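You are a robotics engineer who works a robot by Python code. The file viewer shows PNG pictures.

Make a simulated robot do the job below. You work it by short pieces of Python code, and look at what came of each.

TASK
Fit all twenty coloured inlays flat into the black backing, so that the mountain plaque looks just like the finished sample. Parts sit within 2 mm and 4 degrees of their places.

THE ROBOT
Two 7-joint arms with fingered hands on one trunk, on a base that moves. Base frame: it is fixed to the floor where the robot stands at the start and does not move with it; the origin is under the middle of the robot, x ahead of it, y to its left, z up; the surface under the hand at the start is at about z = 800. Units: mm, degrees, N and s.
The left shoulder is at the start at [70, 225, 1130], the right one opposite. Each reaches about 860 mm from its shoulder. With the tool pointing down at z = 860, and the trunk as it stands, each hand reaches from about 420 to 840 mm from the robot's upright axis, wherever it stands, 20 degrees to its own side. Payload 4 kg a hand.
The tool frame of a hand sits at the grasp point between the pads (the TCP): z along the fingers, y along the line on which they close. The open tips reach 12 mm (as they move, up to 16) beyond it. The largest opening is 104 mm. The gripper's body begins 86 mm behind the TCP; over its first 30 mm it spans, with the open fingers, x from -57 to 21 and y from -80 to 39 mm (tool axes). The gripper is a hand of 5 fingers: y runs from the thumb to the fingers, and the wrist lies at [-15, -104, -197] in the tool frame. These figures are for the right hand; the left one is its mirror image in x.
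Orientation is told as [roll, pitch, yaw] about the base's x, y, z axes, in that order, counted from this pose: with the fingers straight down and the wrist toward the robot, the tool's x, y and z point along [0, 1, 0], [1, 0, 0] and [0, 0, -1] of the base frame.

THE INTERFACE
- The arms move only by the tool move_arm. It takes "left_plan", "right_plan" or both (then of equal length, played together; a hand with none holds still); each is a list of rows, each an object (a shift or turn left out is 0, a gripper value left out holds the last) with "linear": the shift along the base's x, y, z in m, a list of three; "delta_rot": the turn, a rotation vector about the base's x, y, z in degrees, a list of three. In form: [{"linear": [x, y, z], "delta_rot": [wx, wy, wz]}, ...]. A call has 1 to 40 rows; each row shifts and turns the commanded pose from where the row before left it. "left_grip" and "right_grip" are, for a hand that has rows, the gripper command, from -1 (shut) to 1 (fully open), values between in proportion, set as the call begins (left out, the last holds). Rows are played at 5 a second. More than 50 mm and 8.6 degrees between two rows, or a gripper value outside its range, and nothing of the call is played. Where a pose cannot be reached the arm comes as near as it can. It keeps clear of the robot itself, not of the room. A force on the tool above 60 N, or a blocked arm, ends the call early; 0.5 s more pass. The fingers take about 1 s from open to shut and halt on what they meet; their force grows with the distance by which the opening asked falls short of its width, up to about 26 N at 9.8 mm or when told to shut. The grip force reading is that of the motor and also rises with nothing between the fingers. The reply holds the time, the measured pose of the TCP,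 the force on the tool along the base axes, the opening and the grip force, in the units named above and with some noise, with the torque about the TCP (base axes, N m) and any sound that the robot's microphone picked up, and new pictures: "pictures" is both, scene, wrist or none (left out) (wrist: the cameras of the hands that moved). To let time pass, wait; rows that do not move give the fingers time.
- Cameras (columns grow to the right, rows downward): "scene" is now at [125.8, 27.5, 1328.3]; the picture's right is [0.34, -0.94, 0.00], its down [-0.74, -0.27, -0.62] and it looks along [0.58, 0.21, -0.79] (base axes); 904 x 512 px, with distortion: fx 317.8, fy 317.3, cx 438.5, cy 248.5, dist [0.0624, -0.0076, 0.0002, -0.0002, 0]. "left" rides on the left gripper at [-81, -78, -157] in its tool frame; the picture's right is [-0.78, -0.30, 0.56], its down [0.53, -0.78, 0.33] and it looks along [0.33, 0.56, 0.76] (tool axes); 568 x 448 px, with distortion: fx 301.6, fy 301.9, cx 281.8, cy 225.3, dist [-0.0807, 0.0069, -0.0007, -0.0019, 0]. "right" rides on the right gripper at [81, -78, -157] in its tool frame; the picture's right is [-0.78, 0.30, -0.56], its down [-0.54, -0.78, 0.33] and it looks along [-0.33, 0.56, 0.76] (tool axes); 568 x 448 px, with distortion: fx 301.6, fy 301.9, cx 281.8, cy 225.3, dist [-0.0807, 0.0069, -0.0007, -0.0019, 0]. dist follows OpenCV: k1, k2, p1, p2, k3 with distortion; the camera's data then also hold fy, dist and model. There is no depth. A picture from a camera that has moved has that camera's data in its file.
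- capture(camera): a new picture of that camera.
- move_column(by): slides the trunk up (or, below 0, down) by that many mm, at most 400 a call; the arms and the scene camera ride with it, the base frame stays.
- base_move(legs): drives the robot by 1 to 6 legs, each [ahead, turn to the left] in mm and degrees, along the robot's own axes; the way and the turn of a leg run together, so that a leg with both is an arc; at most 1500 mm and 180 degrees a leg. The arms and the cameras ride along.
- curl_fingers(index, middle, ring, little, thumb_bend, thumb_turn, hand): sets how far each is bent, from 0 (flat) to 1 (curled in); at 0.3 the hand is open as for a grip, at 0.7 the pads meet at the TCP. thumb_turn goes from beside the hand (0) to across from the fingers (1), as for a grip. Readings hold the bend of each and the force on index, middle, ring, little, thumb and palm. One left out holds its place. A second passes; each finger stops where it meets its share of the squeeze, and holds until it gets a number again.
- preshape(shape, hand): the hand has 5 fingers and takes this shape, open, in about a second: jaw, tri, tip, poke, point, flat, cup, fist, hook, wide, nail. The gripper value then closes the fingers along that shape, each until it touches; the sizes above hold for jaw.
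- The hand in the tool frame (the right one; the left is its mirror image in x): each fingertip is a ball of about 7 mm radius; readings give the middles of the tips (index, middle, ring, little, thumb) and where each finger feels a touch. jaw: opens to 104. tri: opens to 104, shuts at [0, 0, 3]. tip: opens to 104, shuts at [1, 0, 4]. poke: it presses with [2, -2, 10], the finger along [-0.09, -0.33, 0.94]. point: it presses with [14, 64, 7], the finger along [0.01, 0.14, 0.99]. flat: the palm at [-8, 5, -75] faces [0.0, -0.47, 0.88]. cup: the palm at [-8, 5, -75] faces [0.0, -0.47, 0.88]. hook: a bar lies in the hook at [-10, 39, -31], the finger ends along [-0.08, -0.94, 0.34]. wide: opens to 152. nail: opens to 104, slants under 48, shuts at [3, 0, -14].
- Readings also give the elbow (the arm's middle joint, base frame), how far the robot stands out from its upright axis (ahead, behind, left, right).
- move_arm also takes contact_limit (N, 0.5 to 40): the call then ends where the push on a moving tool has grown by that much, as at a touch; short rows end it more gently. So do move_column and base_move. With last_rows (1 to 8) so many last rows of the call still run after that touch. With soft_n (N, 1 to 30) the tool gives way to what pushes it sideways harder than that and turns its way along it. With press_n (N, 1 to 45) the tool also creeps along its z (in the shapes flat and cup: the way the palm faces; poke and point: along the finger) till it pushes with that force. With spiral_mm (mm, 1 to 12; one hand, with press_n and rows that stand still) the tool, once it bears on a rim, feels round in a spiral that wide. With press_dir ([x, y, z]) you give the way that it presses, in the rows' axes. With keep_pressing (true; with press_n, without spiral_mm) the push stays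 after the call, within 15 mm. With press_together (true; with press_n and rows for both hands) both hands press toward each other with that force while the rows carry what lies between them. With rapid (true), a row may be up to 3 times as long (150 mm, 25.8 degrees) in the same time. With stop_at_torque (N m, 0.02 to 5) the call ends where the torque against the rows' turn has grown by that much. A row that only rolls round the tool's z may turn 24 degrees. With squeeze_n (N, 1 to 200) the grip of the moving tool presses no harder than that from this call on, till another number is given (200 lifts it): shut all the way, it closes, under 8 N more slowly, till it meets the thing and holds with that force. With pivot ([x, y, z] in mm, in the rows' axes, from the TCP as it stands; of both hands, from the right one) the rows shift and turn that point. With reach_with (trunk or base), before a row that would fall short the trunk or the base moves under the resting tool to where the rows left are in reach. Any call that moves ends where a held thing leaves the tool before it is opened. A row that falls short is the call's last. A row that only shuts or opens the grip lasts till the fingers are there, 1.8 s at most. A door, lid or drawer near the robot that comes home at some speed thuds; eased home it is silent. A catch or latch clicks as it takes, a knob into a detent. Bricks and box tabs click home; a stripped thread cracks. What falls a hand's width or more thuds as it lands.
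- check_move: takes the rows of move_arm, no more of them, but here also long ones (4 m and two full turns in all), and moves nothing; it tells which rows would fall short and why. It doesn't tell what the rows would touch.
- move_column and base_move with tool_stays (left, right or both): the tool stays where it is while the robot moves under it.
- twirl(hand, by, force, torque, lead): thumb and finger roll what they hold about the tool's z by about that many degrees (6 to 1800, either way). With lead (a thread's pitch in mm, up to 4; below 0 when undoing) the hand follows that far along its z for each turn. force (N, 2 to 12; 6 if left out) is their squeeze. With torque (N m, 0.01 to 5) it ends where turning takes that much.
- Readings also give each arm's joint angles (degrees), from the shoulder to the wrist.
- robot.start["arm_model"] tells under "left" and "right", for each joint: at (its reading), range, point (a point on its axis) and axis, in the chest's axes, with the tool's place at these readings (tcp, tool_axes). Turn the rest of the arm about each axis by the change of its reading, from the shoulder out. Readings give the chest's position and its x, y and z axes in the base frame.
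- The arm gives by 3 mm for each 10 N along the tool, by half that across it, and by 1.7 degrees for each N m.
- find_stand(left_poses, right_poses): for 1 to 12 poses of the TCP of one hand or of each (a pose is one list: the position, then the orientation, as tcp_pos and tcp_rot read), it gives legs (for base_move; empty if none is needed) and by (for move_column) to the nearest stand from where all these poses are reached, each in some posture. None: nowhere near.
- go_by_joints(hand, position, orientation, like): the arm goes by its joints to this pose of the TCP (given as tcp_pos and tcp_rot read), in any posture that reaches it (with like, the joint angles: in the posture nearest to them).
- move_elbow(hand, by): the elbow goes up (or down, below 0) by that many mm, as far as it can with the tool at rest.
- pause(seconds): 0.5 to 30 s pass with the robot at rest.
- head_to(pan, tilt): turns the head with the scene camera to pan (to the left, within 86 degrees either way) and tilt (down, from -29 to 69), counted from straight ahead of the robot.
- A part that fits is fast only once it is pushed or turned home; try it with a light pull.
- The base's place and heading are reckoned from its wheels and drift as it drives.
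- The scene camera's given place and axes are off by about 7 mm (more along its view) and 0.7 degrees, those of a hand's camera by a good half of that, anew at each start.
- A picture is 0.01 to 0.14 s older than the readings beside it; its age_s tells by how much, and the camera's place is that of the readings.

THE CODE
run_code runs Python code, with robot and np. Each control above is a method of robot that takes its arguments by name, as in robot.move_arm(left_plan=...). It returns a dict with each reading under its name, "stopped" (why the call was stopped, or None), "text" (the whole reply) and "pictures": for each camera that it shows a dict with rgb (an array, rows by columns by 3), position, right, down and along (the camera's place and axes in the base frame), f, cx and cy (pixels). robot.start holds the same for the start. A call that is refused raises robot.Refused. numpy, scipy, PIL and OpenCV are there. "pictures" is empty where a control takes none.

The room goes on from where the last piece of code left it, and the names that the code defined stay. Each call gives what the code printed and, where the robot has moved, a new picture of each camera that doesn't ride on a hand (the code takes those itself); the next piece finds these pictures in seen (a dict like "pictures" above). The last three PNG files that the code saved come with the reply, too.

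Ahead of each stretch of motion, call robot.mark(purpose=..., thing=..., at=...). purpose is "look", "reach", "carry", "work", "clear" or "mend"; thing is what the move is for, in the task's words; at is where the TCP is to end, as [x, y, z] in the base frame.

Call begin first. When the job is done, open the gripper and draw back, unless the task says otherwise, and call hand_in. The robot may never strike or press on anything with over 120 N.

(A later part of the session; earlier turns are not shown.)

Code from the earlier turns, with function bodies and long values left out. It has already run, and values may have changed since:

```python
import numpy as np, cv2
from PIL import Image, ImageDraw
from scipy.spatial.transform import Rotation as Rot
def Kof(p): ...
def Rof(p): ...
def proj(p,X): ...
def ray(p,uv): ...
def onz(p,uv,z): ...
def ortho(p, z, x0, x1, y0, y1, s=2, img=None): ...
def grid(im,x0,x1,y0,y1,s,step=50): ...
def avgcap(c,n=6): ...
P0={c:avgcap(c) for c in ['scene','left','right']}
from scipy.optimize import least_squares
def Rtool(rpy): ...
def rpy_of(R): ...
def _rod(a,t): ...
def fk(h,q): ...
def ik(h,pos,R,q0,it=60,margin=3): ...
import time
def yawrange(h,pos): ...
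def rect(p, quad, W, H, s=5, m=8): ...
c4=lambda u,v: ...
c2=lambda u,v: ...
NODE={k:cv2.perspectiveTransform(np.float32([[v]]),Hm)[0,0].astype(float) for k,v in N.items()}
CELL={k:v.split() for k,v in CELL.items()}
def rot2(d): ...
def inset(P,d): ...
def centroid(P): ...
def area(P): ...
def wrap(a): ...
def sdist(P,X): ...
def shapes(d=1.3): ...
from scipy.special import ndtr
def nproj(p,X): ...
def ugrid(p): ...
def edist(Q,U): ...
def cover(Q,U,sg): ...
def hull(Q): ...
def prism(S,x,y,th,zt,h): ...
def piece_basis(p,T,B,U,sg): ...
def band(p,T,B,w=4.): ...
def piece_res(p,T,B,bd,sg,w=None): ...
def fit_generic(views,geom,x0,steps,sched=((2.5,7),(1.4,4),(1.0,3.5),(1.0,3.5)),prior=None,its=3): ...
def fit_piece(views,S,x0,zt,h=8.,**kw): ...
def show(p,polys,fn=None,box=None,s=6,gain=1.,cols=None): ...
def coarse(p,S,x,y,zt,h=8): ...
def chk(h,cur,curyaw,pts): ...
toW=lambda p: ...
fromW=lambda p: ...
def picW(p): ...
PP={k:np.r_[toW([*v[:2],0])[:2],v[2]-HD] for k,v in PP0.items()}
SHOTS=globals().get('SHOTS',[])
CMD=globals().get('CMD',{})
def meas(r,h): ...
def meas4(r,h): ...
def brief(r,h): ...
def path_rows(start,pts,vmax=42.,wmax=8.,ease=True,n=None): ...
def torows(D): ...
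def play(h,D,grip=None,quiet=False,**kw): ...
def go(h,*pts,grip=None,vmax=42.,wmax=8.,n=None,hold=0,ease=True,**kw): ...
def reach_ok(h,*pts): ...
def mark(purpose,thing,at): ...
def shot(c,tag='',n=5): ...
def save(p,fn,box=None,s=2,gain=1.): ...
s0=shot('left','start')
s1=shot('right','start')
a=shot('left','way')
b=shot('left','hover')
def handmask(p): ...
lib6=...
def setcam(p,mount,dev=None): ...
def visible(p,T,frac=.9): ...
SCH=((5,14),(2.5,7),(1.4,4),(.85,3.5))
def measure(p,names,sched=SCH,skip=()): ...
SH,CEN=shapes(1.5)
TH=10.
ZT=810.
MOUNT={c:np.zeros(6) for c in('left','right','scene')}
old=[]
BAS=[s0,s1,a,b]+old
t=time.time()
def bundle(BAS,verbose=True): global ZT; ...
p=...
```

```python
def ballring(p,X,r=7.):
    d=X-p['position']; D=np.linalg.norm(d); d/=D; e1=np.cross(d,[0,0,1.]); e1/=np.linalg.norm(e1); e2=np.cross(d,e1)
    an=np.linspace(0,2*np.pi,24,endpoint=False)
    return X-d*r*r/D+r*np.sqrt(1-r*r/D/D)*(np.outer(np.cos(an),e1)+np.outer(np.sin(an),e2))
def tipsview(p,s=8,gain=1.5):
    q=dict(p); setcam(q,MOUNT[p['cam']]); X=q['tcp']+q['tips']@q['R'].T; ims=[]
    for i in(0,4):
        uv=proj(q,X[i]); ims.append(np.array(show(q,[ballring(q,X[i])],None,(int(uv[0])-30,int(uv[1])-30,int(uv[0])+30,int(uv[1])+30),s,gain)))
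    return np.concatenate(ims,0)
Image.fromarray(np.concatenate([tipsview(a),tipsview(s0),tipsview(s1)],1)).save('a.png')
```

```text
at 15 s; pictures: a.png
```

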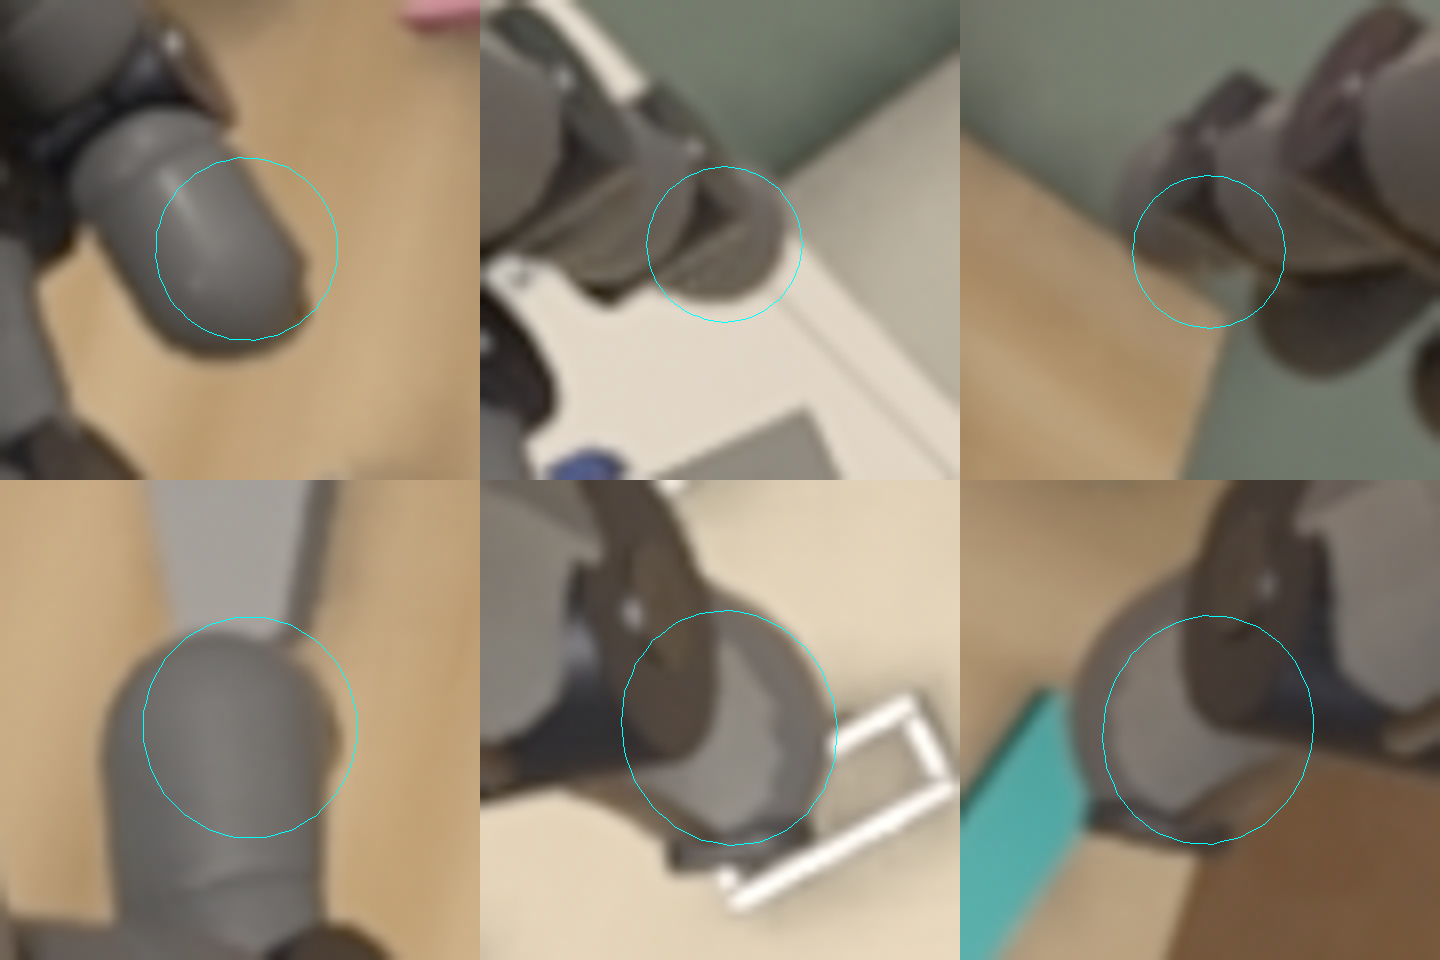

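```python
lib7=r'''
def segs():
    E={}
    for k,v in CELL.items():
        for i in range(len(v)):
            a,b=v[i],v[(i+1)%len(v)]; A,B=NODE[a],NODE[b]; L=np.linalg.norm(B-A); t=(B-A)/L
            mid=sorted([((NODE[n]-A)@t,n) for n in NODE if n not in(a,b) and 1<(NODE[n]-A)@t<L-1 and abs((NODE[n]-A)@[-t[1],t[0]])<1.2])
            ch=[a]+[n for _,n in mid]+[b]
            for u,w in zip(ch,ch[1:]): E[(u,w)]=k
    out=[]
    for (u,w),k in E.items():
        o=E.get((w,u))
        if o is None or u<w: out.append((u,w,k,o))
    return out
def bw(P,z=0.):
    P=np.asarray(P,float); return np.concatenate([P@rot2(BK[2]).T+BK[:2],np.full(P.shape[:-1]+(1,),BK[3]+z)],-1)
def chunks():
    C=[]; polys={k:np.array([NODE[n] for n in v]) for k,v in CELL.items()}
    for u,w,k,o in segs():
        L=np.linalg.norm(NODE[w]-NODE[u])
        if L<12: continue
        n=int(np.ceil((L-8)/22)); e=np.linspace(4/L,1-4/L,n+1)
        for i in range(n): C.append((u,w,k,o,e[i],e[i+1]))
    return C
def occl(p,solids,grow=3):
    M=np.ones(p['rgb'].shape[:2],np.uint8) if p.get('mask') is None else p['mask'].astype(np.uint8)
    for T,B in solids:
        uv=proj(p,np.r_[T,B])
        if np.abs(uv).max()>3000: continue
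        hl=np.round(hull(uv)).astype(np.int32); cv2.fillConvexPoly(M,hl,0); cv2.polylines(M,[hl],True,0,2*grow+1)
    return M>0
def rib_data(p,ch,M,wd):
    u,w,k,o,s0,s1=ch; A,B=NODE[u],NODE[w]; t=(B-A)/np.linalg.norm(B-A); nl=np.array([-t[1],t[0]])
    a,b=A+(B-A)*s0,A+(B-A)*s1
    uv=proj(p,np.r_[bw([a,b]),bw([a,b],-DP)]); H,W=M.shape
    if uv.min()<4 or uv[:,0].max()>W-5 or uv[:,1].max()>H-5: return None
    x0,y0=np.maximum(uv.min(0)-wd-4,0).astype(int); x1,y1=np.minimum(uv.max(0)+wd+5,[W,H]).astype(int)
    yy,xx=np.mgrid[y0:y1,x0:x1]; yy=yy.ravel(); xx=xx.ravel(); U=ugrid(p)[yy,xx]
    qa,qb=nproj(p,bw([a,b])); L=np.linalg.norm(qb-qa)
    if L<4: return None
    e=(qb-qa)/L; n=np.array([-e[1],e[0]]); m=(a+b)/2; qm=nproj(p,bw(m))
    sc=(nproj(p,bw(m+nl))-qm)@n
    if sc<0: n=-n; sc=-sc
    dz=(nproj(p,bw(m,-1.))-qm)@n
    d=(U-qa)@n; s=(U-qa)@e/L
    kk=(s>0)&(s<1)&(d>-HW*sc+min(0,dz*DP)-wd)&(d<HW*sc+max(0,dz*DP)+wd); n0=kk.sum(); kk&=M[yy,xx]
    # keep clear of other ribs
    R=Rof(p); D=np.c_[U/p['f'],np.ones(len(U))]@R
    for z in(0,-DP):
        X=p['position']+D*((BK[3]+z-p['position'][2])/D[:,2])[:,None]; Pb=(X[:,:2]-BK[:2])@rot2(BK[2])
        for c,sg in((k,1),(o,-1)):
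            if c is None: continue
            P=np.array([NODE[q] for q in CELL[c]]); E=np.roll(P,-1,0)-P; E/=np.linalg.norm(E,axis=1)[:,None]; Nn=np.c_[-E[:,1],E[:,0]]
            dd=Pb@Nn.T-(Nn*P).sum(1); dd[:,(Nn@nl*sg)>.99]=99
            kk&=~((d*sg>0)&(dd.min(1)<HW+1.2/sc))
    if kk.sum()<max(25,.55*n0) or (kk&(d>HW*sc+max(0,dz*DP)+1)).sum()<6 or (kk&(d<-HW*sc+min(0,dz*DP)-1)).sum()<6: return None
    return dict(d=d[kk],s=s[kk]-.5,I=p['rgb'][yy[kk],xx[kk]].astype(float).mean(1),sc=sc,dz=dz,n=n,qm=qm,border=o is None)
def rib_fit(D,off,sg,hw=None,dp=None,rt=None,hb=None):
    hw=HW if hw is None else hw; dp=DP if dp is None else dp; rt=RT if rt is None else rt; hb=HB if hb is None else hb
    d=D['d']-off; h=(hb if D['border'] else hw)*D['sc']; z=D['dz']*dp
    oA=ndtr((d-h)/sg); fA=ndtr((d-h-max(z,0))/sg)
    if D['border']: oB=fB=0*d
    else: oB=ndtr((-d-h)/sg); fB=ndtr((-d-h+min(z,0))/sg)
    top=1-oA-oB; wall=oA+oB-fA-fB; base=fA+fB+rt*top+.4*wall
    A=np.c_[base,base*D['s'],wall,fA-fB if not D['border'] else top,top]
    Rg=np.diag([0,.5,.35,1.,1.5 if not D['border'] else .5])
    c=np.linalg.solve(A.T@A+Rg@Rg+1e-6*np.eye(5),A.T@D['I']); r=D['I']-A@c
    return r@r+((Rg@c)**2).sum(),c
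def ribs(p,solids=(),rng=2.,sg=.85):
    M=occl(p,solids); out=[]
    for ch in CH:
        D=rib_data(p,ch,M,3.5+rng*.6)
        if D is None: continue
        offs=np.arange(-rng,rng+.01,.25); cs=np.array([rib_fit(D,o,sg)[0] for o in offs]); i=cs.argmin()
        if i in(0,len(offs)-1): continue
        cv=cs[i-1]-2*cs[i]+cs[i+1]; o=offs[i]+.25*.5*(cs[i-1]-cs[i+1])/cv; c0,c=rib_fit(D,o,sg)
        rms=np.sqrt(c0/len(D['d']))
        if c[0]<15 or rms>.09*c[0]: continue
        sd=np.hypot(3*rms/np.sqrt(cv/2/.0625),.12)
        out.append(dict(ch=ch,n=D['n'],val=D['qm']@D['n']+o,sd=sd,off=o,rms=rms/c[0],D=D,c=c))
    p['ribs']=out; return out
def rib_res(p):
    R=p.get('ribs')
    if not R: return np.zeros(0)
    m=np.array([NODE[r['ch'][0]]+(NODE[r['ch'][1]]-NODE[r['ch'][0]])*(r['ch'][4]+r['ch'][5])/2 for r in R])
    return ((nproj(p,bw(m))*np.array([r['n'] for r in R])).sum(1)-[r['val'] for r in R])/[r['sd'] for r in R]
def soft(e): return np.sign(e)*np.sqrt(4*np.log1p(e*e/4))
def pockets(z=0): return [bw(inset([NODE[n] for n in v],HW),z) for v in CELL.values()]
'''
open('lib7.py','w').write(lib7); exec(lib7)
HW=.8; HB=.8; DP=4.; RT=.6
CH=chunks(); print(len(CH))
# first guess from clicked nodes
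clicks=[(old[1],{'TL':None})]
pts={'TL':(219,444),'TR':(420,551),'BL':(69,667),'BR':(326,773)}
X=onz(s1,[c2(*v) for v in pts.values()],ZT-2); print(X)
cen=X.mean(0); d=(X[1]-X[0]+X[3]-X[2]); BK=np.array([cen[0],cen[1],np.degrees(np.arctan2(d[1],d[0])),ZT-2]); print(BK)
def fitbk(views):
    global BK
    def f(x):
        global BK
        BK=x; return soft(np.concatenate([rib_res(p) for p in views]))
    s=least_squares(f,BK.copy()); BK=s.x; print(np.round(BK,2),len(s.fun),round(np.sqrt(2*s.cost/len(s.fun)),2))
V=[s1,a,b]+old
for rng in(3,2,1.5):
    for p in V: ribs(p,rng=rng)
    print([len(p['ribs']) for p in V]); fitbk(V)
show(a,pockets(),'a.png',s=7,gain=1.8); show(b,pockets(),'b.png',s=7,gain=1.8); show(s1,pockets(),'c.png',s=6,gain=1.8)
```

```text
94
[[ 597.26426433   53.96415629  812.10879588]
 [ 604.57337068 -113.16414396  812.10879588]
 [ 432.02103624   45.67297415  812.10879588]
 [ 435.93136863 -122.59376116  812.10879588]]
[517.44750997 -34.03019367 -88.08408948 812.10879588]
[92, 81, 14, 67, 35]
[516.04 -31.46 -87.45 817.1 ] 289 1.8
[88, 83, 55, 71, 86]
[515.74 -31.05 -87.37 817.92] 383 1.91
[87, 80, 55, 63, 86]
[515.7  -30.99 -87.37 817.96] 371 1.83
at 15 s; pictures: a.png, b.png, c.png
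```

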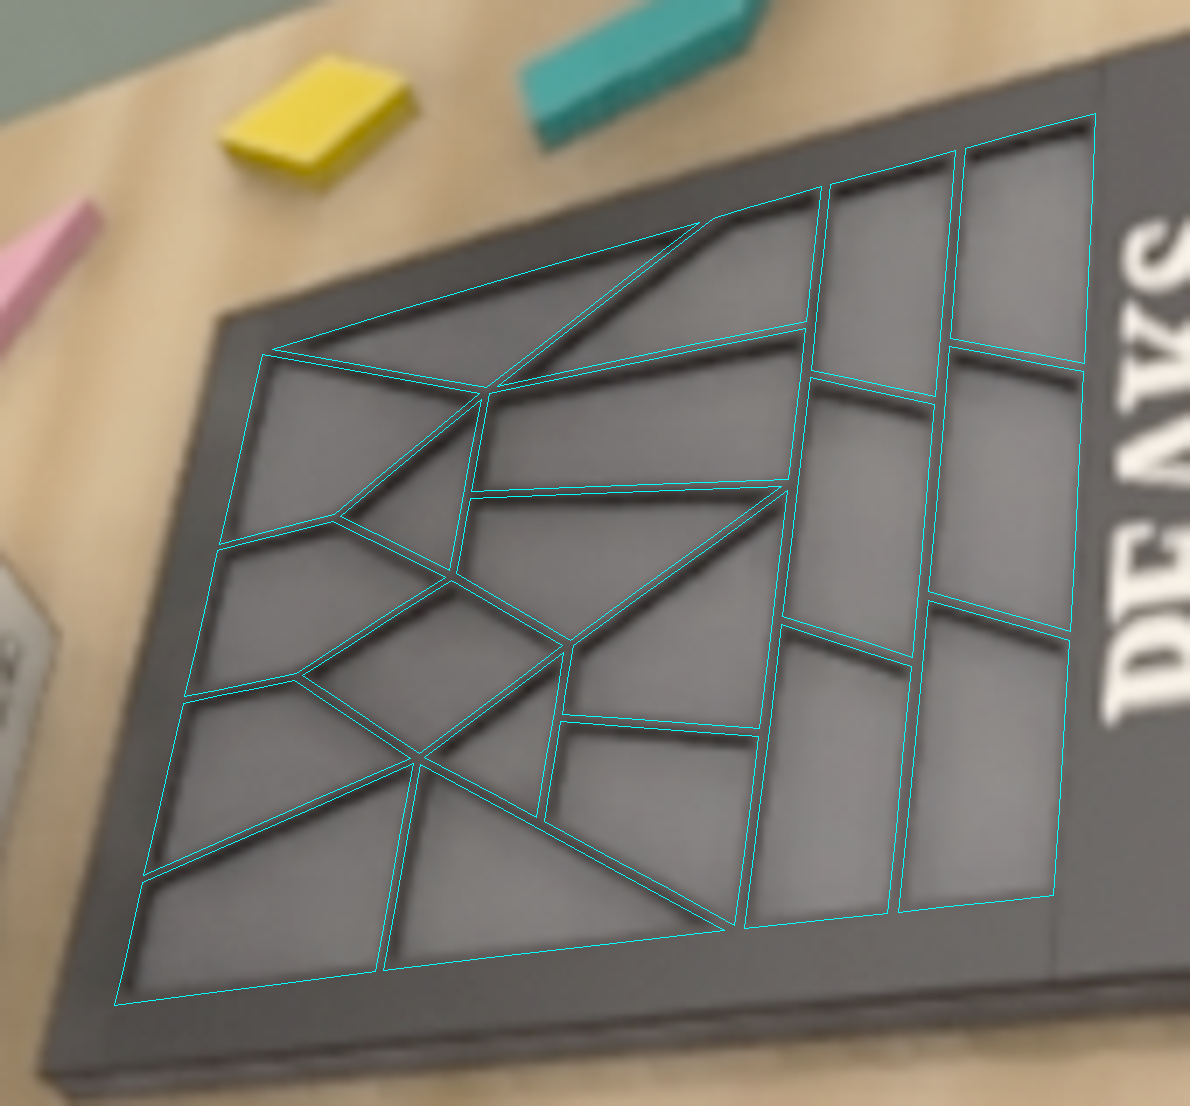

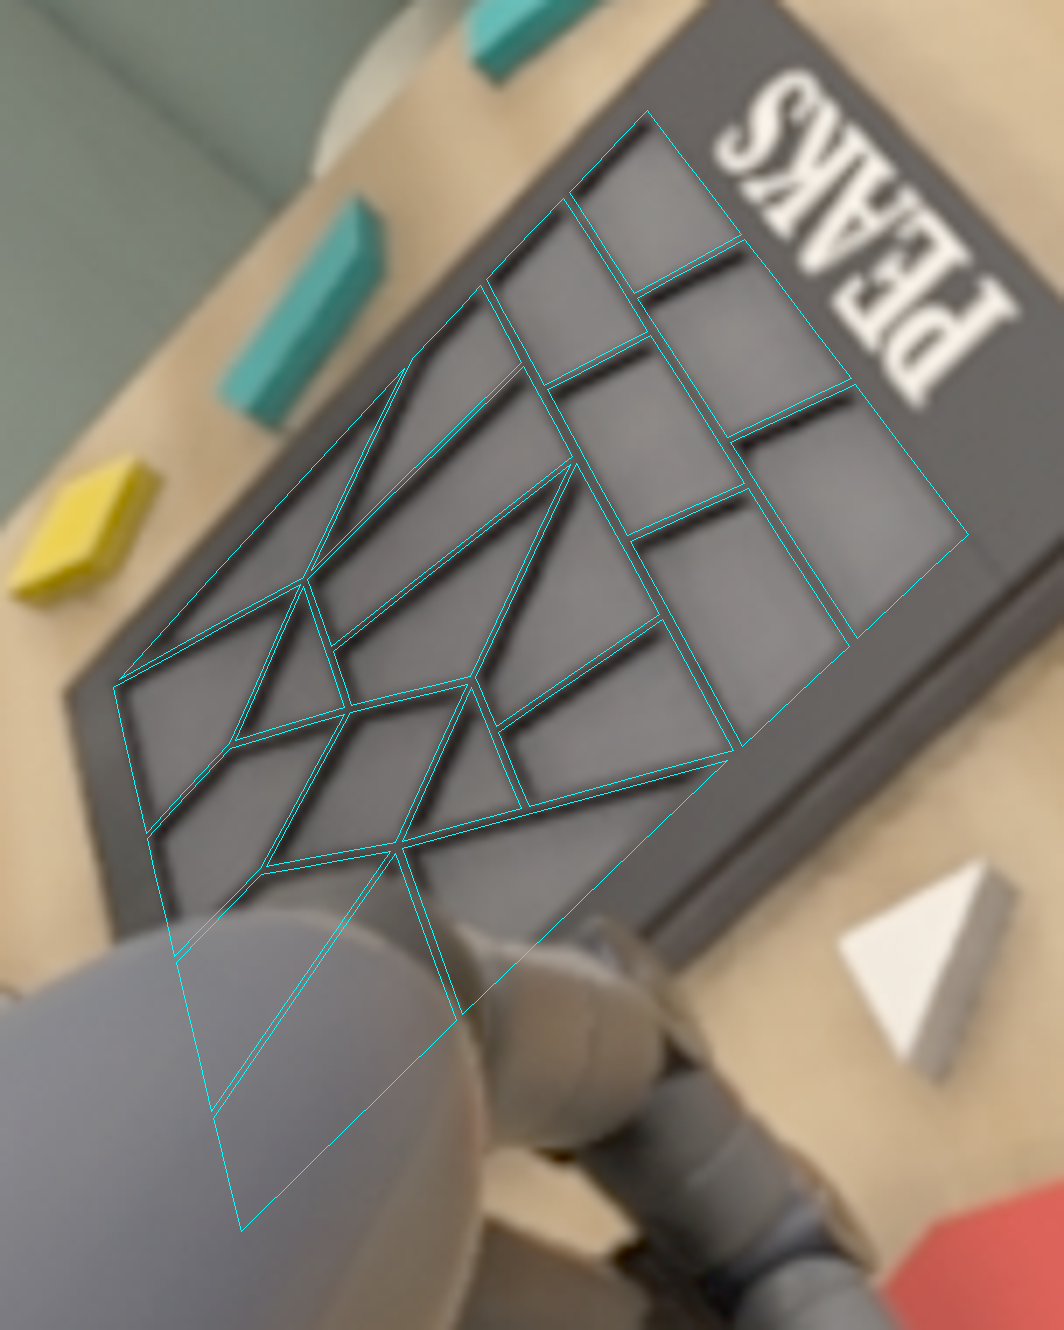

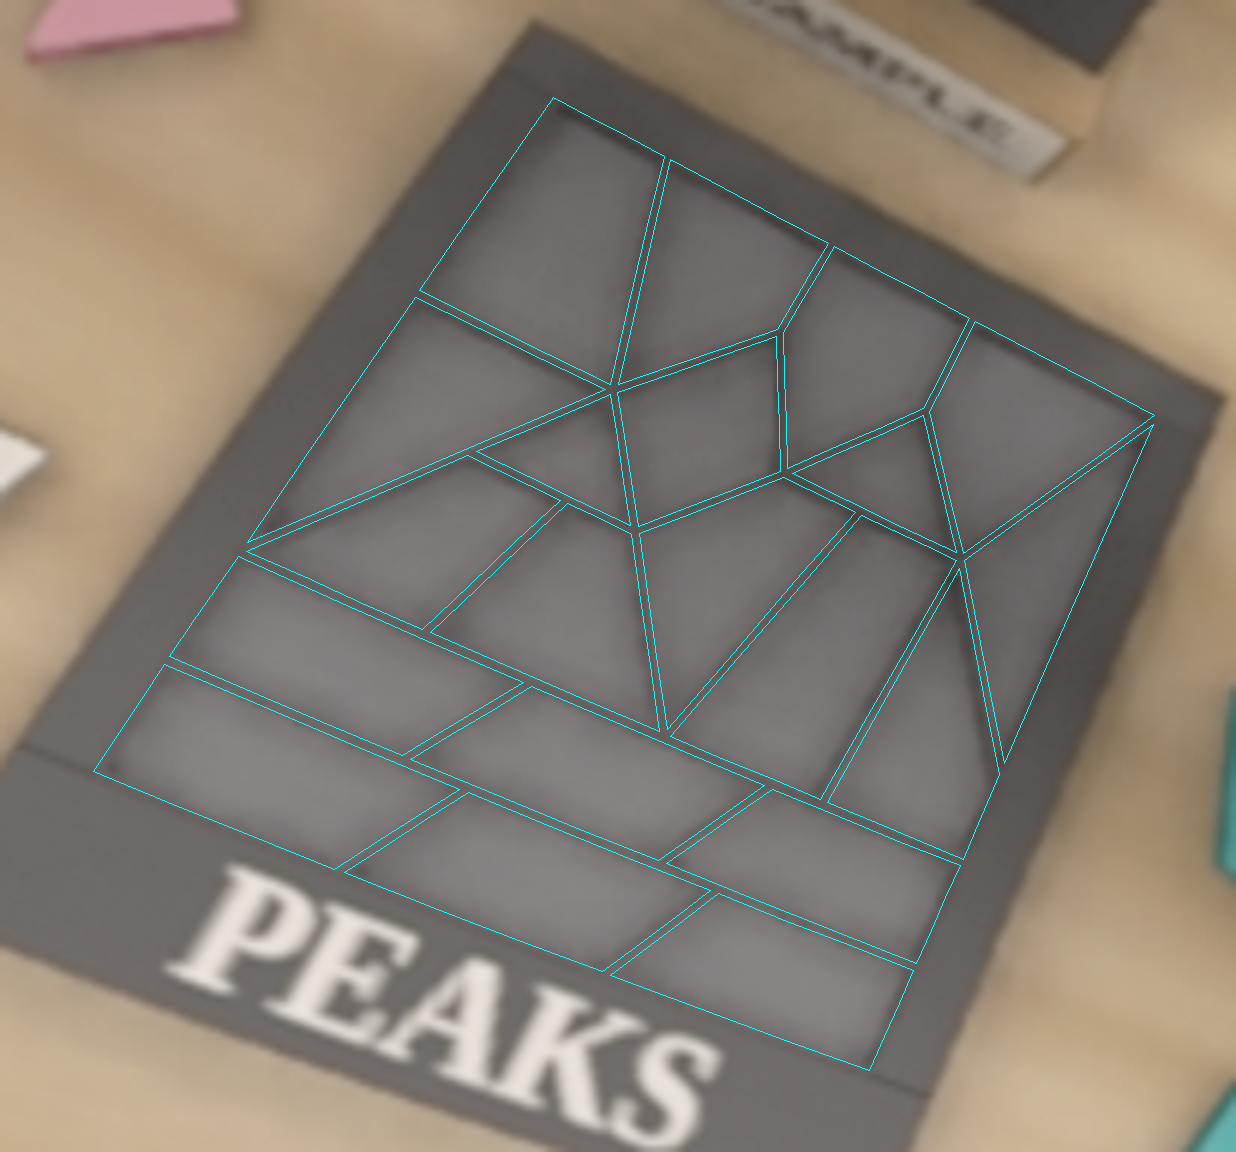

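```python
lib8=r'''
NN=list(NODE)
def node_prior():
    g=lambda n:NODE[n]; r=[]; S=g('TR')[0]; S2=g('TR')[1]
    r+=[g(n)[0]+S for n in('TL','L1','L2','L3','BL')]+[g(n)[0]-S for n in('R1','R2','R3','BR')]
    r+=[g(n)[1]-S2 for n in('TL','T1','T2','T3')]+[g(n)[1]+S2 for n in('BL','Q1','Q2','BR')]
    r+=[g(n)[1]-g('L2')[1] for n in('J','K','M','R2','N1','N2')]+[g(n)[1]-g('L3')[1] for n in('O1','P1','O2','P2','R3')]
    def col(a,b,c):
        t=g(c)-g(a); t=t/np.linalg.norm(t); return (g(b)-g(a))@[-t[1],t[0]]
    r+=[col('L2','G','C'),col('G','H','I'),col('D','E','F')]
    return np.array(r)/.02
def bundle2(BAS,verbose=True,nodes=True,nfev=12):
    global ZT,BK
    names=[k for k in PP if any(k in p.get('obs',{}) for p in BAS)]; n=len(BAS)
    N0=np.array([NODE[k] for k in NN])
    x0=np.r_[MOUNT['left'],MOUNT['right'],ZT,OLD,BK,np.concatenate([PP[k][:2] for k in names]+[np.zeros(0)]),np.concatenate([p.get('dev',np.zeros(6)) for p in BAS]),N0.ravel() if nodes else []]
    o=20+2*len(names); on=o+6*n
    def app(x):
        global BK
        BK=x[16:20].copy()
        if nodes:
            for i,k in enumerate(NN): NODE[k]=x[on+2*i:on+2*i+2].copy()
        for i,p in enumerate(BAS):
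            dev=x[o+6*i:o+6*i+6].copy(); p['dev']=dev.copy()
            if p['tag']=='old':
                Q=rot2(x[15]); dev[:2]+=Q@p['tcp'][:2]-p['tcp'][:2]+x[13:15]; dev[5]+=x[15]
            setcam(p,x[:6] if p['cam']=='left' else x[6:12],dev)
    def f(x):
        app(x); r=[]
        for p in BAS:
            ks=list(p.get('obs',{}))
            if ks:
                X=np.array([[*x[20+2*names.index(k):22+2*names.index(k)],x[12]] for k in ks])
                r.append(soft((proj(p,X)-np.array([p['obs'][k][0] for k in ks])).ravel()/.2))
            r.append(soft(rib_res(p)/1.3))
        r+=[x[:12]/np.tile([3,3,3,.35,.35,.35],2),x[o:on]/np.tile([.35,.35,.35,.07,.07,.07],n),x[13:16]/30]
        if ZT_PRIOR: r.append([(x[12]-ZT_PRIOR)/.2])
        if nodes: r+=[node_prior(),(x[on:]-N0.ravel())/3]
        return np.concatenate(r)
    s=least_squares(f,x0,x_scale='jac',max_nfev=nfev); x=s.x; app(x); sd=np.sqrt(np.diag(np.linalg.inv(s.jac.T@s.jac)))
    MOUNT['left']=x[:6].copy(); MOUNT['right']=x[6:12].copy(); ZT=x[12]; OLD[:]=x[13:16]
    for i,k in enumerate(names): PP[k][:2]=x[20+2*i:22+2*i]
    if verbose:
        print('mounts',np.round(x[:12],2),'\nsd',np.round(sd[:20],2),'ZT',round(ZT,2),'BK',np.round(BK,2),'cost',round(s.cost,1),len(s.fun)-len(x))
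        for i,p in enumerate(BAS):
            e=[np.linalg.norm(proj(p,[*PP[k][:2],ZT])-p['obs'][k][0]) for k in p.get('obs',{})]; rr=rib_res(p)
            print(p['cam'],p['tag'],np.round(p['dev'],2),np.round(e,2),len(rr),round(float(np.sqrt((rr**2).mean())),2) if len(rr) else '')
'''
open('lib8.py','w').write(lib8); exec(lib8)
OLD=np.array([-2.11,-3.12,.38]); ZT_PRIOR=810.
t=time.time()
bundle2(BAS,False)
for p in V: ribs(p,rng=1.5)
# rib width / depth / top brightness from the closer views
RR=[r for p in(a,b,s1) for r in p['ribs']]
offs=np.arange(-1,1.01,.1)
def cost(R,**kw): return sum(np.log(min(rib_fit(r['D'],r['off']+o,**kw)[0] for o in offs)) for r in R)/len(R)
Rb=[r for r in RR if r['D']['border']]; print('top/floor',np.median([RT+(r['c'][3]+r['c'][4])/r['c'][0] for r in Rb]))
Ri=[r for p in(a,b) for r in p['ribs'] if not r['D']['border']][::2]
for sg in(.7,.85):
  for hw in(.5,.8,1.1):
    print(sg,hw,[round(cost(Ri,sg=sg,hw=hw,dp=dp),3) for dp in(3,4,5,6)])
print(time.time()-t)
```

```text
top/floor 0.6333617306436496
0.7 0.5 [np.float64(7.455), np.float64(6.838), np.float64(6.765), np.float64(7.032)]
0.7 0.8 [np.float64(6.956), np.float64(6.356), np.float64(6.486), np.float64(6.857)]
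0.7 1.1 [np.float64(6.378), np.float64(6.048), np.float64(6.48), np.float64(7.009)]
0.85 0.5 [np.float64(7.014), np.float64(6.478), np.float64(6.57), np.float64(6.878)]
0.85 0.8 [np.float64(6.591), np.float64(6.168), np.float64(6.442), np.float64(6.854)]
0.85 1.1 [np.float64(6.196), np.float64(6.117), np.float64(6.585), np.float64(7.07)]
23.014169454574585
at 15 s; pictures: none, as the robot has not moved
```

```python
HW=1.0; HB=1.0; DP=4.; RT=.62
for it in range(2):
    for p in V: ribs(p,rng=1.5,sg=.78)
    bundle2(BAS,it==1)
print({k:np.round(v,1).tolist() for k,v in NODE.items()})
SH,CEN=shapes(1.5)
for k in SH:
    vs=[p for p in BAS if k in p['obs']]
    if not vs: continue
    S0=SH[k]; nv=len(vs)
    x0=np.r_[0,PP[k][2],np.tile(PP[k][:2],nv)]
    y,e,_=fit_generic(vs,lambda x,i:prism(inset(S0,x[0]),x[2+2*i],x[3+2*i],x[1],ZT,TH),x0,[.03,.15]+[.05]*(2*nv),sched=((1.2,4),(.8,3.5)),its=2)
    PP[k][2]=y[1]
    print(k,nv,'inset',round(1.5+y[0],2),round(e,1),np.round(PP[k],1))
```

```text
mounts [-3.44 -3.3   8.65 -0.36 -0.44 -0.25  0.69 -4.3   5.32 -0.26  0.16  0.18] 
sd [0.54 0.55 0.63 0.13 0.09 0.16 1.3  1.18 0.96 0.15 0.12 0.17 0.2  1.09 1.12 0.06 1.3  0.91 0.22 0.25] ZT 810.03 BK [515.51 -33.12 -87.56 814.08] cost 68.7 479
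left start [ 0.27  0.42 -0.05  0.09 -0.04  0.  ] [0.06 0.1  0.12 0.15 0.05 0.23 0.12 0.1 ] 0 
right start [ 0.03 -0.25 -0.27 -0.05  0.04 -0.  ] [0.13 0.1  0.27 0.14 0.14 0.1 ] 93 0.66
left way [-0.43  0.09  0.32 -0.03  0.08 -0.01] [0.18 0.11 0.1  0.15 0.31 0.11 0.34 0.12 0.09] 83 0.49
left hover [ 0.13 -0.26 -0.27  0.   -0.04  0.02] [0.17 0.24 0.2  0.25 0.1  0.19 0.16] 52 0.55
left old [ 0.05 -0.25 -0.05 -0.07 -0.01 -0.03] [0.15 0.12 0.17 0.08 0.04 0.13 0.53 0.66 0.08 0.08 0.23 0.29 0.29 0.16] 72 0.49
right old [-0.05  0.25  0.24  0.06 -0.01  0.01] [0.12 0.23 0.22 0.14 0.27 0.1  0.   0.  ] 86 0.45
{'TL': [-82.3, 82.2], 'T1': [-55.0, 82.2], 'T2': [-10.9, 82.2], 'T3': [27.3, 82.2], 'TR': [82.3, 82.2], 'A': [-11.1, 58.5], 'B': [27.2, 56.7], 'L1': [-82.3, 27.3], 'C': [-36.7, 27.4], 'D': [4.2, 27.3], 'E': [25.7, 27.3], 'F': [50.5, 27.2], 'G': [-55.6, 1.5], 'H': [-33.2, 1.5], 'I': [-17.8, 1.6], 'R1': [82.3, -16.5], 'L2': [-82.3, -35.1], 'J': [-44.0, -35.1], 'K': [9.2, -35.1], 'M': [45.8, -35.1], 'R2': [82.3, -35.1], 'N1': [-20.3, -35.1], 'N2': [34.5, -35.1], 'L3': [-82.3, -58.9], 'O1': [-34.8, -58.9], 'P1': [-20.4, -58.9], 'O2': [20.3, -58.9], 'P2': [34.3, -58.9], 'R3': [82.3, -58.9], 'BL': [-82.3, -82.2], 'Q1': [-34.5, -82.2], 'Q2': [20.8, -82.2], 'BR': [82.3, -82.2]}
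red1 3 inset 1.79 5.0 [398.8 125.2 356. ]
red2 2 inset 1.84 4.9 [480.6 157.9 286.5]
orange2 2 inset 1.87 5.9 [342.6 212.  234.1]
pink2 3 inset 1.67 4.0 [ 703.5 -161.   295.7]
yellow 3 inset 1.77 5.0 [ 609.4 -191.1  274.7]
white2 4 inset 1.78 4.7 [408.9 266.7  88.3]
pink1 5 inset 1.68 4.2 [576.2 139.8 137.4]
white1 4 inset 1.69 5.2 [467.9 100.3 219.3]
green1 2 inset 1.74 5.0 [330.6 112.1 251.6]
brown 2 inset 1.78 3.6 [331.9   1.6 288.4]
grey 3 inset 1.87 3.9 [574.7 252.5  46.1]
purple 3 inset 1.76 4.2 [724.9 266.6 363.1]
green2 1 inset 1.31 5.6 [ 345.2 -192.5  234.3]
teal1 1 inset 1.87 4.4 [ 438.4 -209.1  163.2]
blueM 3 inset 1.85 6.6 [725.8 199.  176.3]
teal3 2 inset 1.9 4.3 [ 530.9 -182.4   19.6]
blue1 2 inset 1.71 4.7 [651.5 275.3 273.4]
tealM 3 inset 1.55 7.8 [480.1 227.  176. ]
blue3 4 inset 1.54 7.5 [469.5 286.8 173.9]
at 15 s; pictures: none, as the robot has not moved
```

```python
S_=82.7
for n in NODE:
    for i in(0,1):
        if abs(abs(NODE[n][i])-82.25)<.2: NODE[n][i]=np.sign(NODE[n][i])*S_
for n,v in dict(N1=-20.4,P1=-20.4,O2=20.4,Q2=20.4,O1=-34.55,Q1=-34.55,N2=34.55,P2=34.55).items(): NODE[n][0]=v
HB=1.4; SH,CEN=shapes(1.78); CH=chunks()
PLACED={}; HELD={}
lib9=r'''
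def solids(excl=()):
    S=[prism(SH[k],*PP[k],ZT,TH) for k in PP if k not in PLACED and k not in excl and k not in HELD.values()]
    return S+[prism(SH[k],*PLACED[k],BK[3]-DP+TH,TH) for k in PLACED if k not in excl]
def truepose(p):
    d=p.get('dev',np.zeros(6)); return p['tcp']+d[:3], Rot.from_rotvec(np.radians(d[3:])).as_matrix()@p['R']
def solve_dev(p):
    ks=list(p.get('obs',{})); X=np.array([[*PP[k][:2],ZT] for k in ks]); uv=np.array([p['obs'][k][0] for k in ks])
    def f(d):
        setcam(p,MOUNT[p['cam']],d)
        return np.r_[soft((proj(p,X)-uv).ravel()/.3) if ks else [],soft(rib_res(p)/1.2),d/[.5,.5,.4,.12,.12,.12]]
    s=least_squares(f,p.get('dev',np.zeros(6))); f(s.x); p['dev']=s.x
    p['devsd']=np.sqrt(np.diag(np.linalg.inv(s.jac.T@s.jac)))
def locate(p,extra=(),skip=(),quiet=False,rng=2.):
    p['mask']=handmask(p); setcam(p,MOUNT[p['cam']]); p['dev']=np.zeros(6)
    if extra: p['mask0']=p['mask']; p['mask']=occl(p,extra,4)
    measure(p,[k for k in PP if k not in PLACED and k not in HELD.values()],sched=((2.5,7),(1.2,4),(.8,3.5)),skip=skip)
    S=solids(); ribs(p,S,rng=rng,sg=.78); solve_dev(p); ribs(p,S,rng=1.25,sg=.78); solve_dev(p)
    if extra: p['mask']=p['mask0']
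    rr=rib_res(p); t,R=truepose(p)
    if not quiet: print('locate dev',np.round(p['dev'],2),'ribs',len(rr),round(float(np.sqrt((rr**2).mean())),2) if len(rr) else '',{k:round(float(np.linalg.norm(proj(p,[*PP[k][:2],ZT])-p['obs'][k][0])),2) for k in p['obs']},'true-cmd',np.round(t-p['cmd'][:3],2),np.round(wrap(rpy_of(R)-[0,0,p['cmd'][3]]),2))
def tcp_for(pt,yaw,mid):
    return np.asarray(pt[:2])-(Rtool([0,0,yaw])@[mid[0],mid[1],0])[:2]
'''
open('lib9.py','w').write(lib9); exec(lib9)
xy=tcp_for(PP['tealM'],-94,[-1.9,-.55])+[.8,1.0]
mark('reach','teal inlay (middle of the lower water row)',[*xy,800])
r=go('left',[*xy,818,-94],vmax=25); c=shot('left','pre'); locate(c)
x,e,_=fit_piece([c],SH['tealM'],PP['tealM'],ZT,TH,sched=SCH[1:]); print(x,e,PP['tealM'])
X=truepose(c)[0]+c['tips']@truepose(c)[1].T; print(X[[0,4]],X[[0,4]].mean(0))
show(c,[prism(SH['tealM'],*x,ZT,TH)[0],ballring(c,X[0]),ballring(c,X[4])],'a.png',s=8,gain=1.3)
```

```text
t16.0 left tcp [481.9 226.3 817.3] rpy [ -0.3   0.3 -94. ] cmd [482.7 227.3 818.  -94. ] F [0.6 0.1 0.2] w 35.6 gf 0.0 tips [-2.0, 24.9, -14.4] [-1.8, -26.0, -15.6] ff [0.1, 0.0, 0.0, 0.1, 0.1, 0.1] stop None
    {"left joints allow a turn about the tool's z of": [130.0, -160.0]}
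locate dev [ 0.23  0.82  1.17 -0.07  0.02  0.06] ribs 54 0.66 {'white2': 0.08, 'white1': 0.31, 'red1': 0.53, 'orange2': 0.09, 'green1': 0.54} true-cmd [-0.62 -0.21  0.47] [-0.31  0.23  0.06]
[479.70533379 226.6951501  175.24193411] 8.480400061181896 [480.06206691 226.9955399  175.9924249 ]
[[478.46520198 202.33390512 832.78499504]
 [482.17065025 253.09410697 834.18555238]] [480.31792611 227.71400604 833.48527371]
at 16 s; pictures: scene, a.png
```

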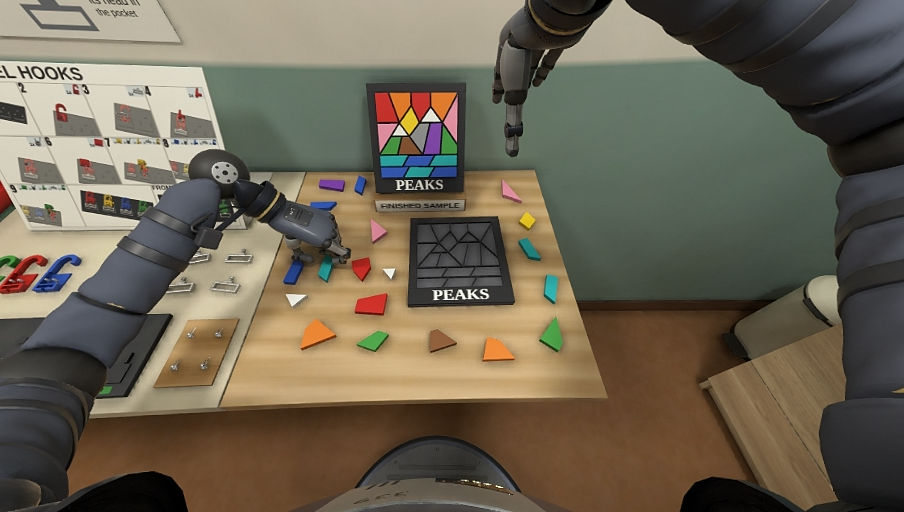

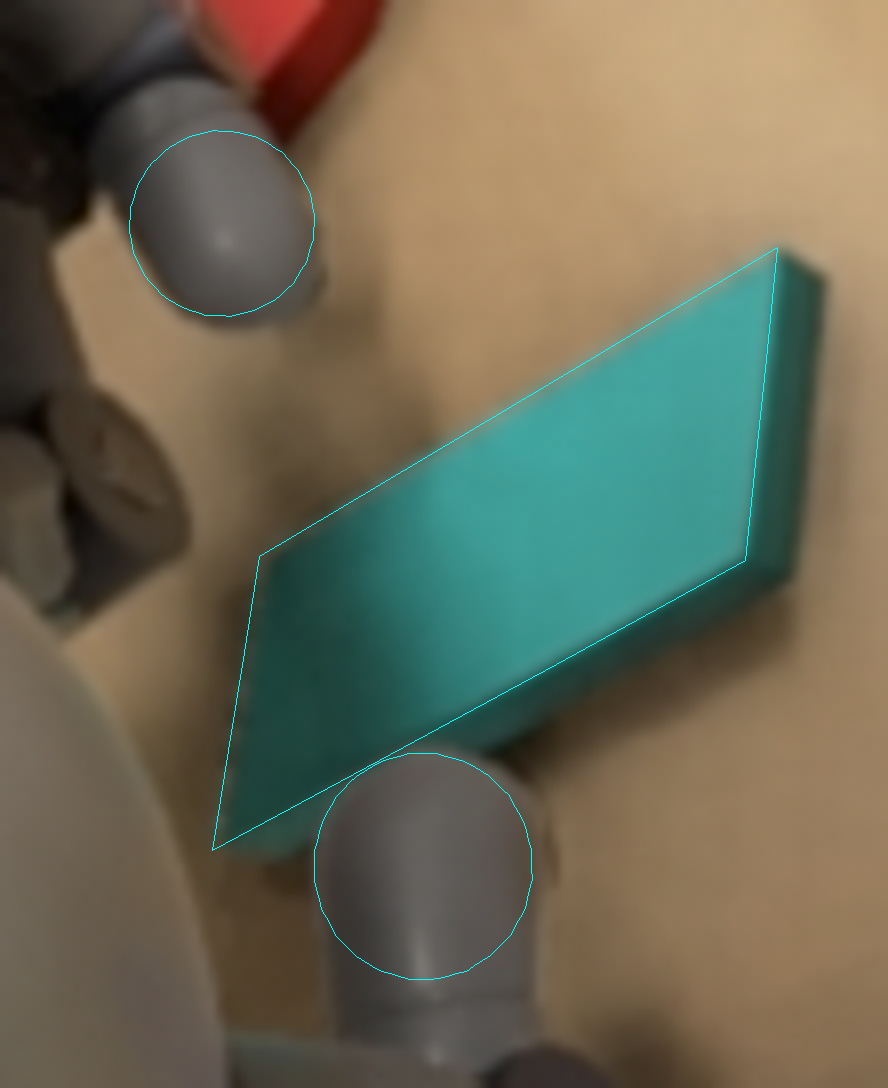

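```python
mark('reach','teal inlay (middle of the lower water row)',[*CMD['left'][:2],794])
D=[[-.2,-.5,-5,0]]+[[0,0,-5,0]]*2+[[0,0,-1.5,0]]*10
r=play('left',D,contact_limit=2); print(r['text'])
d=shot('left','touch'); locate(d)
X=truepose(d)[0]+d['tips']@truepose(d)[1].T; print(X[[0,4]],X[[0,4]].mean(0))
show(d,[prism(SH['tealM'],*PP['tealM'],ZT,TH)[0],ballring(d,X[0]),ballring(d,X[4])],'a.png',s=8,gain=1.6)
```

```text
t18.1 left tcp [483.  226.5 798. ] rpy [ -0.1   0.3 -93.9] cmd [483.  226.5 798.  -93.9] F [ 0.6 -0.3  0.6] w 35.6 gf 0.1 tips [-2.0, 24.9, -14.4] [-1.8, -26.0, -15.6] ff [0.1, 0.0, 0.0, 0.1, 0.7, 0.0] stop stopped in row 8 (left hand): the force on the tool changed by as much as was asked; the commanded pose now lies on the row's line, as far along as the tool got
    {'left_touch': [None, None, None, None, [0.9, -46.5, -12.2]], "left joints allow a turn about the tool's z of": [130.0, -140.0]}
t: 18.1
left_tcp_pos: [715.4, 348.3, 798.0]
left_tcp_rot: [-0.1, 0.3, -117.3]
left_wrist_force: [0.4, -0.5, 0.6]
left_wrist_torque: [0.04, -0.05, -0.01]
left_gripper_width: 35.6
left_finger_force: 0.1
left_shape: nail
left_bend: [0.67, 0.93, 0.95, 0.96, 0.47, 1.0]
left_finger forces: [0.1, 0.0, 0.0, 0.1, 0.7, 0.0]
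left_fingertips: [[-2.0, 24.9, -14.4], [8.5, -3.3, -47.2], [25.4, -7.7, -54.2], [36.2, -8.5, -62.3], [-1.8, -26.0, -15.6]]
left_touch: [-, -, -, -, [0.9, -46.5, -12.2]]
left_joint angles: [33.2, 42.2, -28.9, 94.1, 85.4, -90.0, -64.8]
left_elbow: [562.8, 648.8, 929.4]
right_tcp_pos: [610.3, 54.6, 1110.5]
right_tcp_rot: [-0.1, -0.1, -23.3]
right_wrist_force: [-0.1, -0.1, 0.1]
right_wrist_torque: [-0.05, 0.02, 0.01]
right_gripper_width: 103.3
right_finger_force: 0.1
right_shape: jaw
right_bend: [0.3, 0.3, 0.3, 0.3, 0.3, 0.97]
right_finger forces: [0.1, 0.0, 0.0, 0.1, 0.0, 0.0]
right_fingertips: [[5.5, 58.1, 2.7], [-11.3, 59.3, 3.7], [-27.8, 59.1, -0.3], [-43.4, 57.8, -18.6], [0.6, -58.8, 2.1]]
right_joint angles: [97.4, 31.2, -65.0, 111.9, -110.8, 106.5, -108.0]
right_elbow: [363.8, -157.8, 1174.8]
left joints allow a turn about the tool's z of: [130.0, -140.0]
trunk travel left (down, up): [-625.0, 315.0]
robot x, y, heading: [182.2, 332.2, -23.4]
stands out: [578.0, 270.0, 519.0, 454.0]
chest position: [183.8, 332.5, 1130.7]
chest axes: [[0.9184, -0.3956, 0.0], [0.3956, 0.9184, 0.0], [0.0, 0.0, 1.0]]
head pan, tilt: [-0.1, 52.0]
stopped in row 8 (left hand): the force on the tool changed by as much as was asked; the commanded pose now lies on the row's line, as far along as the tool got
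locate dev [0.27 0.39 0.93 0.05 0.04 0.03] ribs 54 0.62 {'white2': 0.08, 'white1': 0.31, 'red1': 0.56, 'orange2': 0.07, 'green1': 0.55} true-cmd [0.27 0.39 0.93] [-0.14  0.34  0.03]
[[479.57846039 202.12954294 813.18436925]
 [483.21784726 252.89152602 814.68967222]] [481.39815383 227.51053448 813.93702074]
at 18 s; pictures: scene, a.png
```

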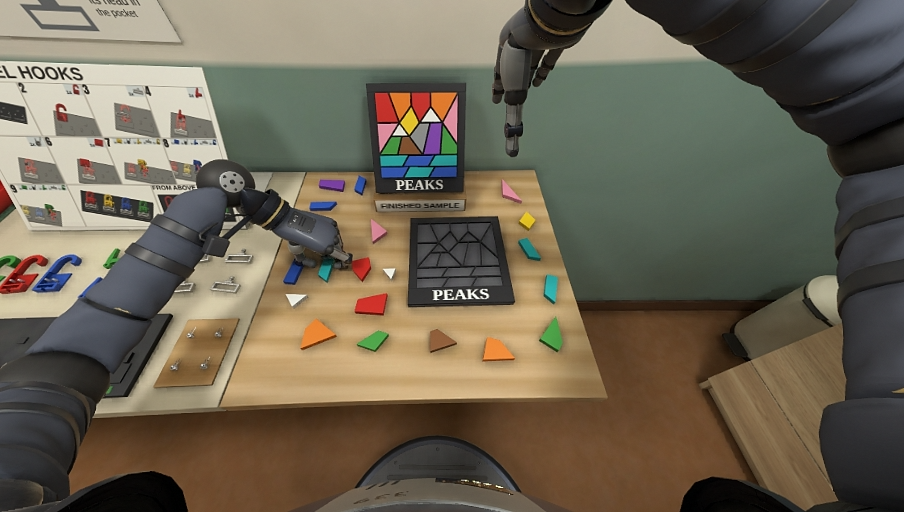

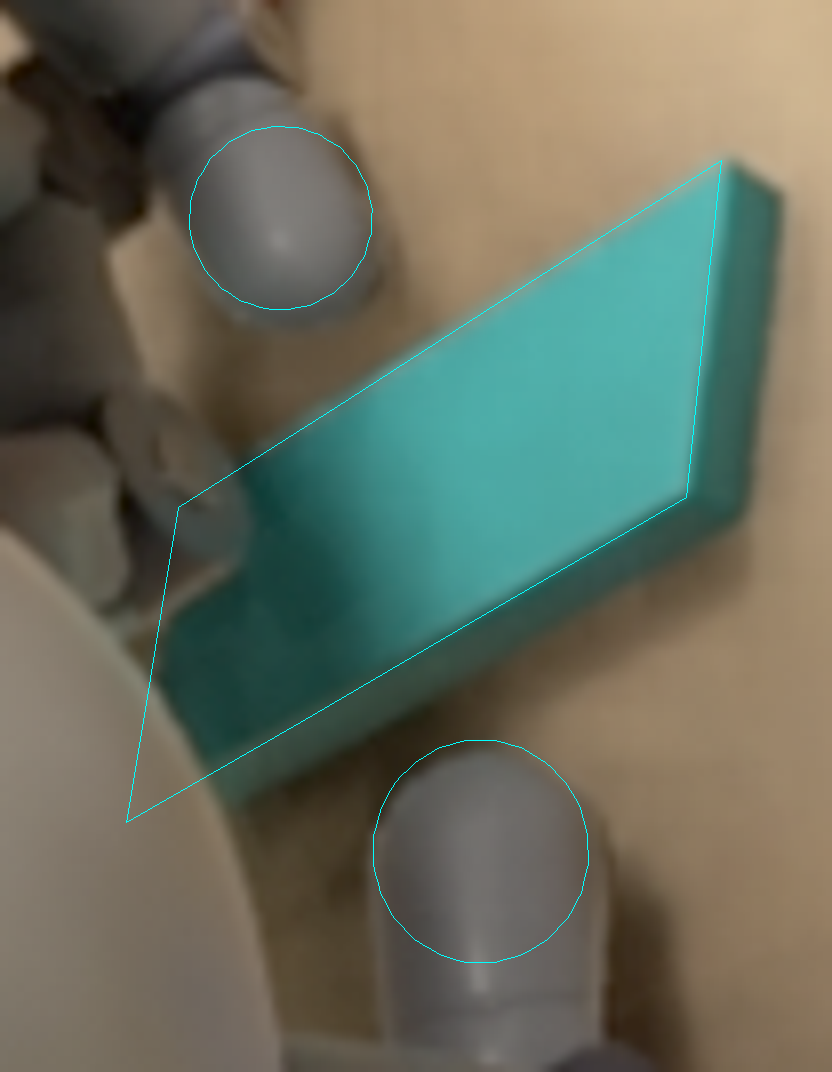

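```python
mark('reach','teal inlay (middle of the lower water row)',[482,226,799.5])
r=play('left',[[-1.0,-.4,1.3,0],[0,0,0,0]],quiet=True)
r=play('left',[[0,0,0,0]],grip=-1,squeeze_n=4)
d2=shot('left','grip'); locate(d2)
X=truepose(d2)[0]+d2['tips']@truepose(d2)[1].T; print(X[[0,4]],X[[0,4]].mean(0))
show(d2,[prism(SH['tealM'],*PP['tealM'],ZT,TH)[0],ballring(d2,X[0]),ballring(d2,X[4])],'a.png',s=8,gain=1.6)
print(r['text'])
```

```text
t20.5 left tcp [480.7 226.9 800.2] rpy [ -0.1   0.2 -93.9] cmd [482.  226.1 799.3 -93.9] F [-0.3 -0.3  2.5] w 15.1 gf 4.6 tips [-3.1, 13.7, -12.9] [-2.4, -17.0, -15.6] ff [5.3, 0.0, 0.0, 0.0, 6.9, 0.1] stop None
    {'left_mean force': [0.29, 0.04, 0.93], 'left_touch': [[0.2, 9.2, -8.1], None, None, None, [-0.8, -12.2, -9.2]], "left joints allow a turn about the tool's z of": [130.0, -140.0]}
locate dev [ 0.22 -0.55  0.18 -0.01 -0.02 -0.  ] ribs 51 0.6 {'white2': 0.1, 'white1': 0.28, 'red1': 0.6, 'orange2': 0.23, 'green1': 0.34} true-cmd [-1.    0.2   1.08] [-0.08  0.19 -0.  ]
[[476.94508074 212.83466331 813.23636182]
 [479.7345497  243.40644203 816.03907637]] [478.33981522 228.12055267 814.63771909]
t: 20.5
left_tcp_pos: [713.5, 349.5, 800.2]
left_tcp_rot: [-0.1, 0.2, -117.3]
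left_wrist_force: [-0.4, -0.2, 2.5]
left_mean force: [0.29, 0.04, 0.93]
left_wrist_torque: [-0.01, 0.02, -0.01]
left_gripper_width: 15.1
left_finger_force: 4.6
left_shape: nail
left_bend: [0.73, 0.96, 0.98, 0.99, 0.5, 1.0]
left_finger forces: [5.3, 0.0, 0.0, 0.0, 6.9, 0.1]
left_fingertips: [[-3.1, 13.7, -12.9], [8.7, -4.1, -51.2], [24.9, -7.2, -59.9], [36.0, -7.8, -66.4], [-2.4, -17.0, -15.6]]
left_touch: [[0.2, 9.2, -8.1], -, -, -, [-0.8, -12.2, -9.2]]
left_joint angles: [33.1, 42.3, -28.7, 94.6, 85.6, -90.0, -64.5]
left_elbow: [562.9, 650.5, 932.2]
right_tcp_pos: [610.5, 54.7, 1110.5]
right_tcp_rot: [-0.1, -0.1, -23.3]
right_wrist_force: [0.1, 0.6, -0.9]
right_mean force: [0.19, -0.07, 0.17]
right_wrist_torque: [-0.01, 0.05, 0.03]
right_gripper_width: 103.3
right_finger_force: 0.1
right_shape: jaw
right_bend: [0.3, 0.3, 0.3, 0.3, 0.3, 0.97]
right_finger forces: [0.0, 0.0, 0.0, 0.0, 0.0, 0.0]
right_fingertips: [[5.5, 58.1, 2.7], [-11.3, 59.3, 3.7], [-27.8, 59.1, -0.3], [-43.4, 57.8, -18.6], [0.6, -58.8, 2.1]]
right_joint angles: [97.4, 31.2, -65.0, 111.9, -110.8, 106.5, -108.0]
right_elbow: [363.1, -158.1, 1177.0]
left joints allow a turn about the tool's z of: [130.0, -140.0]
trunk travel left (down, up): [-625.0, 315.0]
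robot x, y, heading: [182.2, 332.2, -23.4]
stands out: [578.0, 270.0, 520.0, 454.0]
chest position: [183.9, 332.5, 1130.7]
chest axes: [[0.9185, -0.3955, -0.0001], [0.3955, 0.9185, -0.0001], [0.0001, 0.0001, 1.0]]
head pan, tilt: [-0.1, 52.0]
at 21 s; pictures: scene, a.png
```

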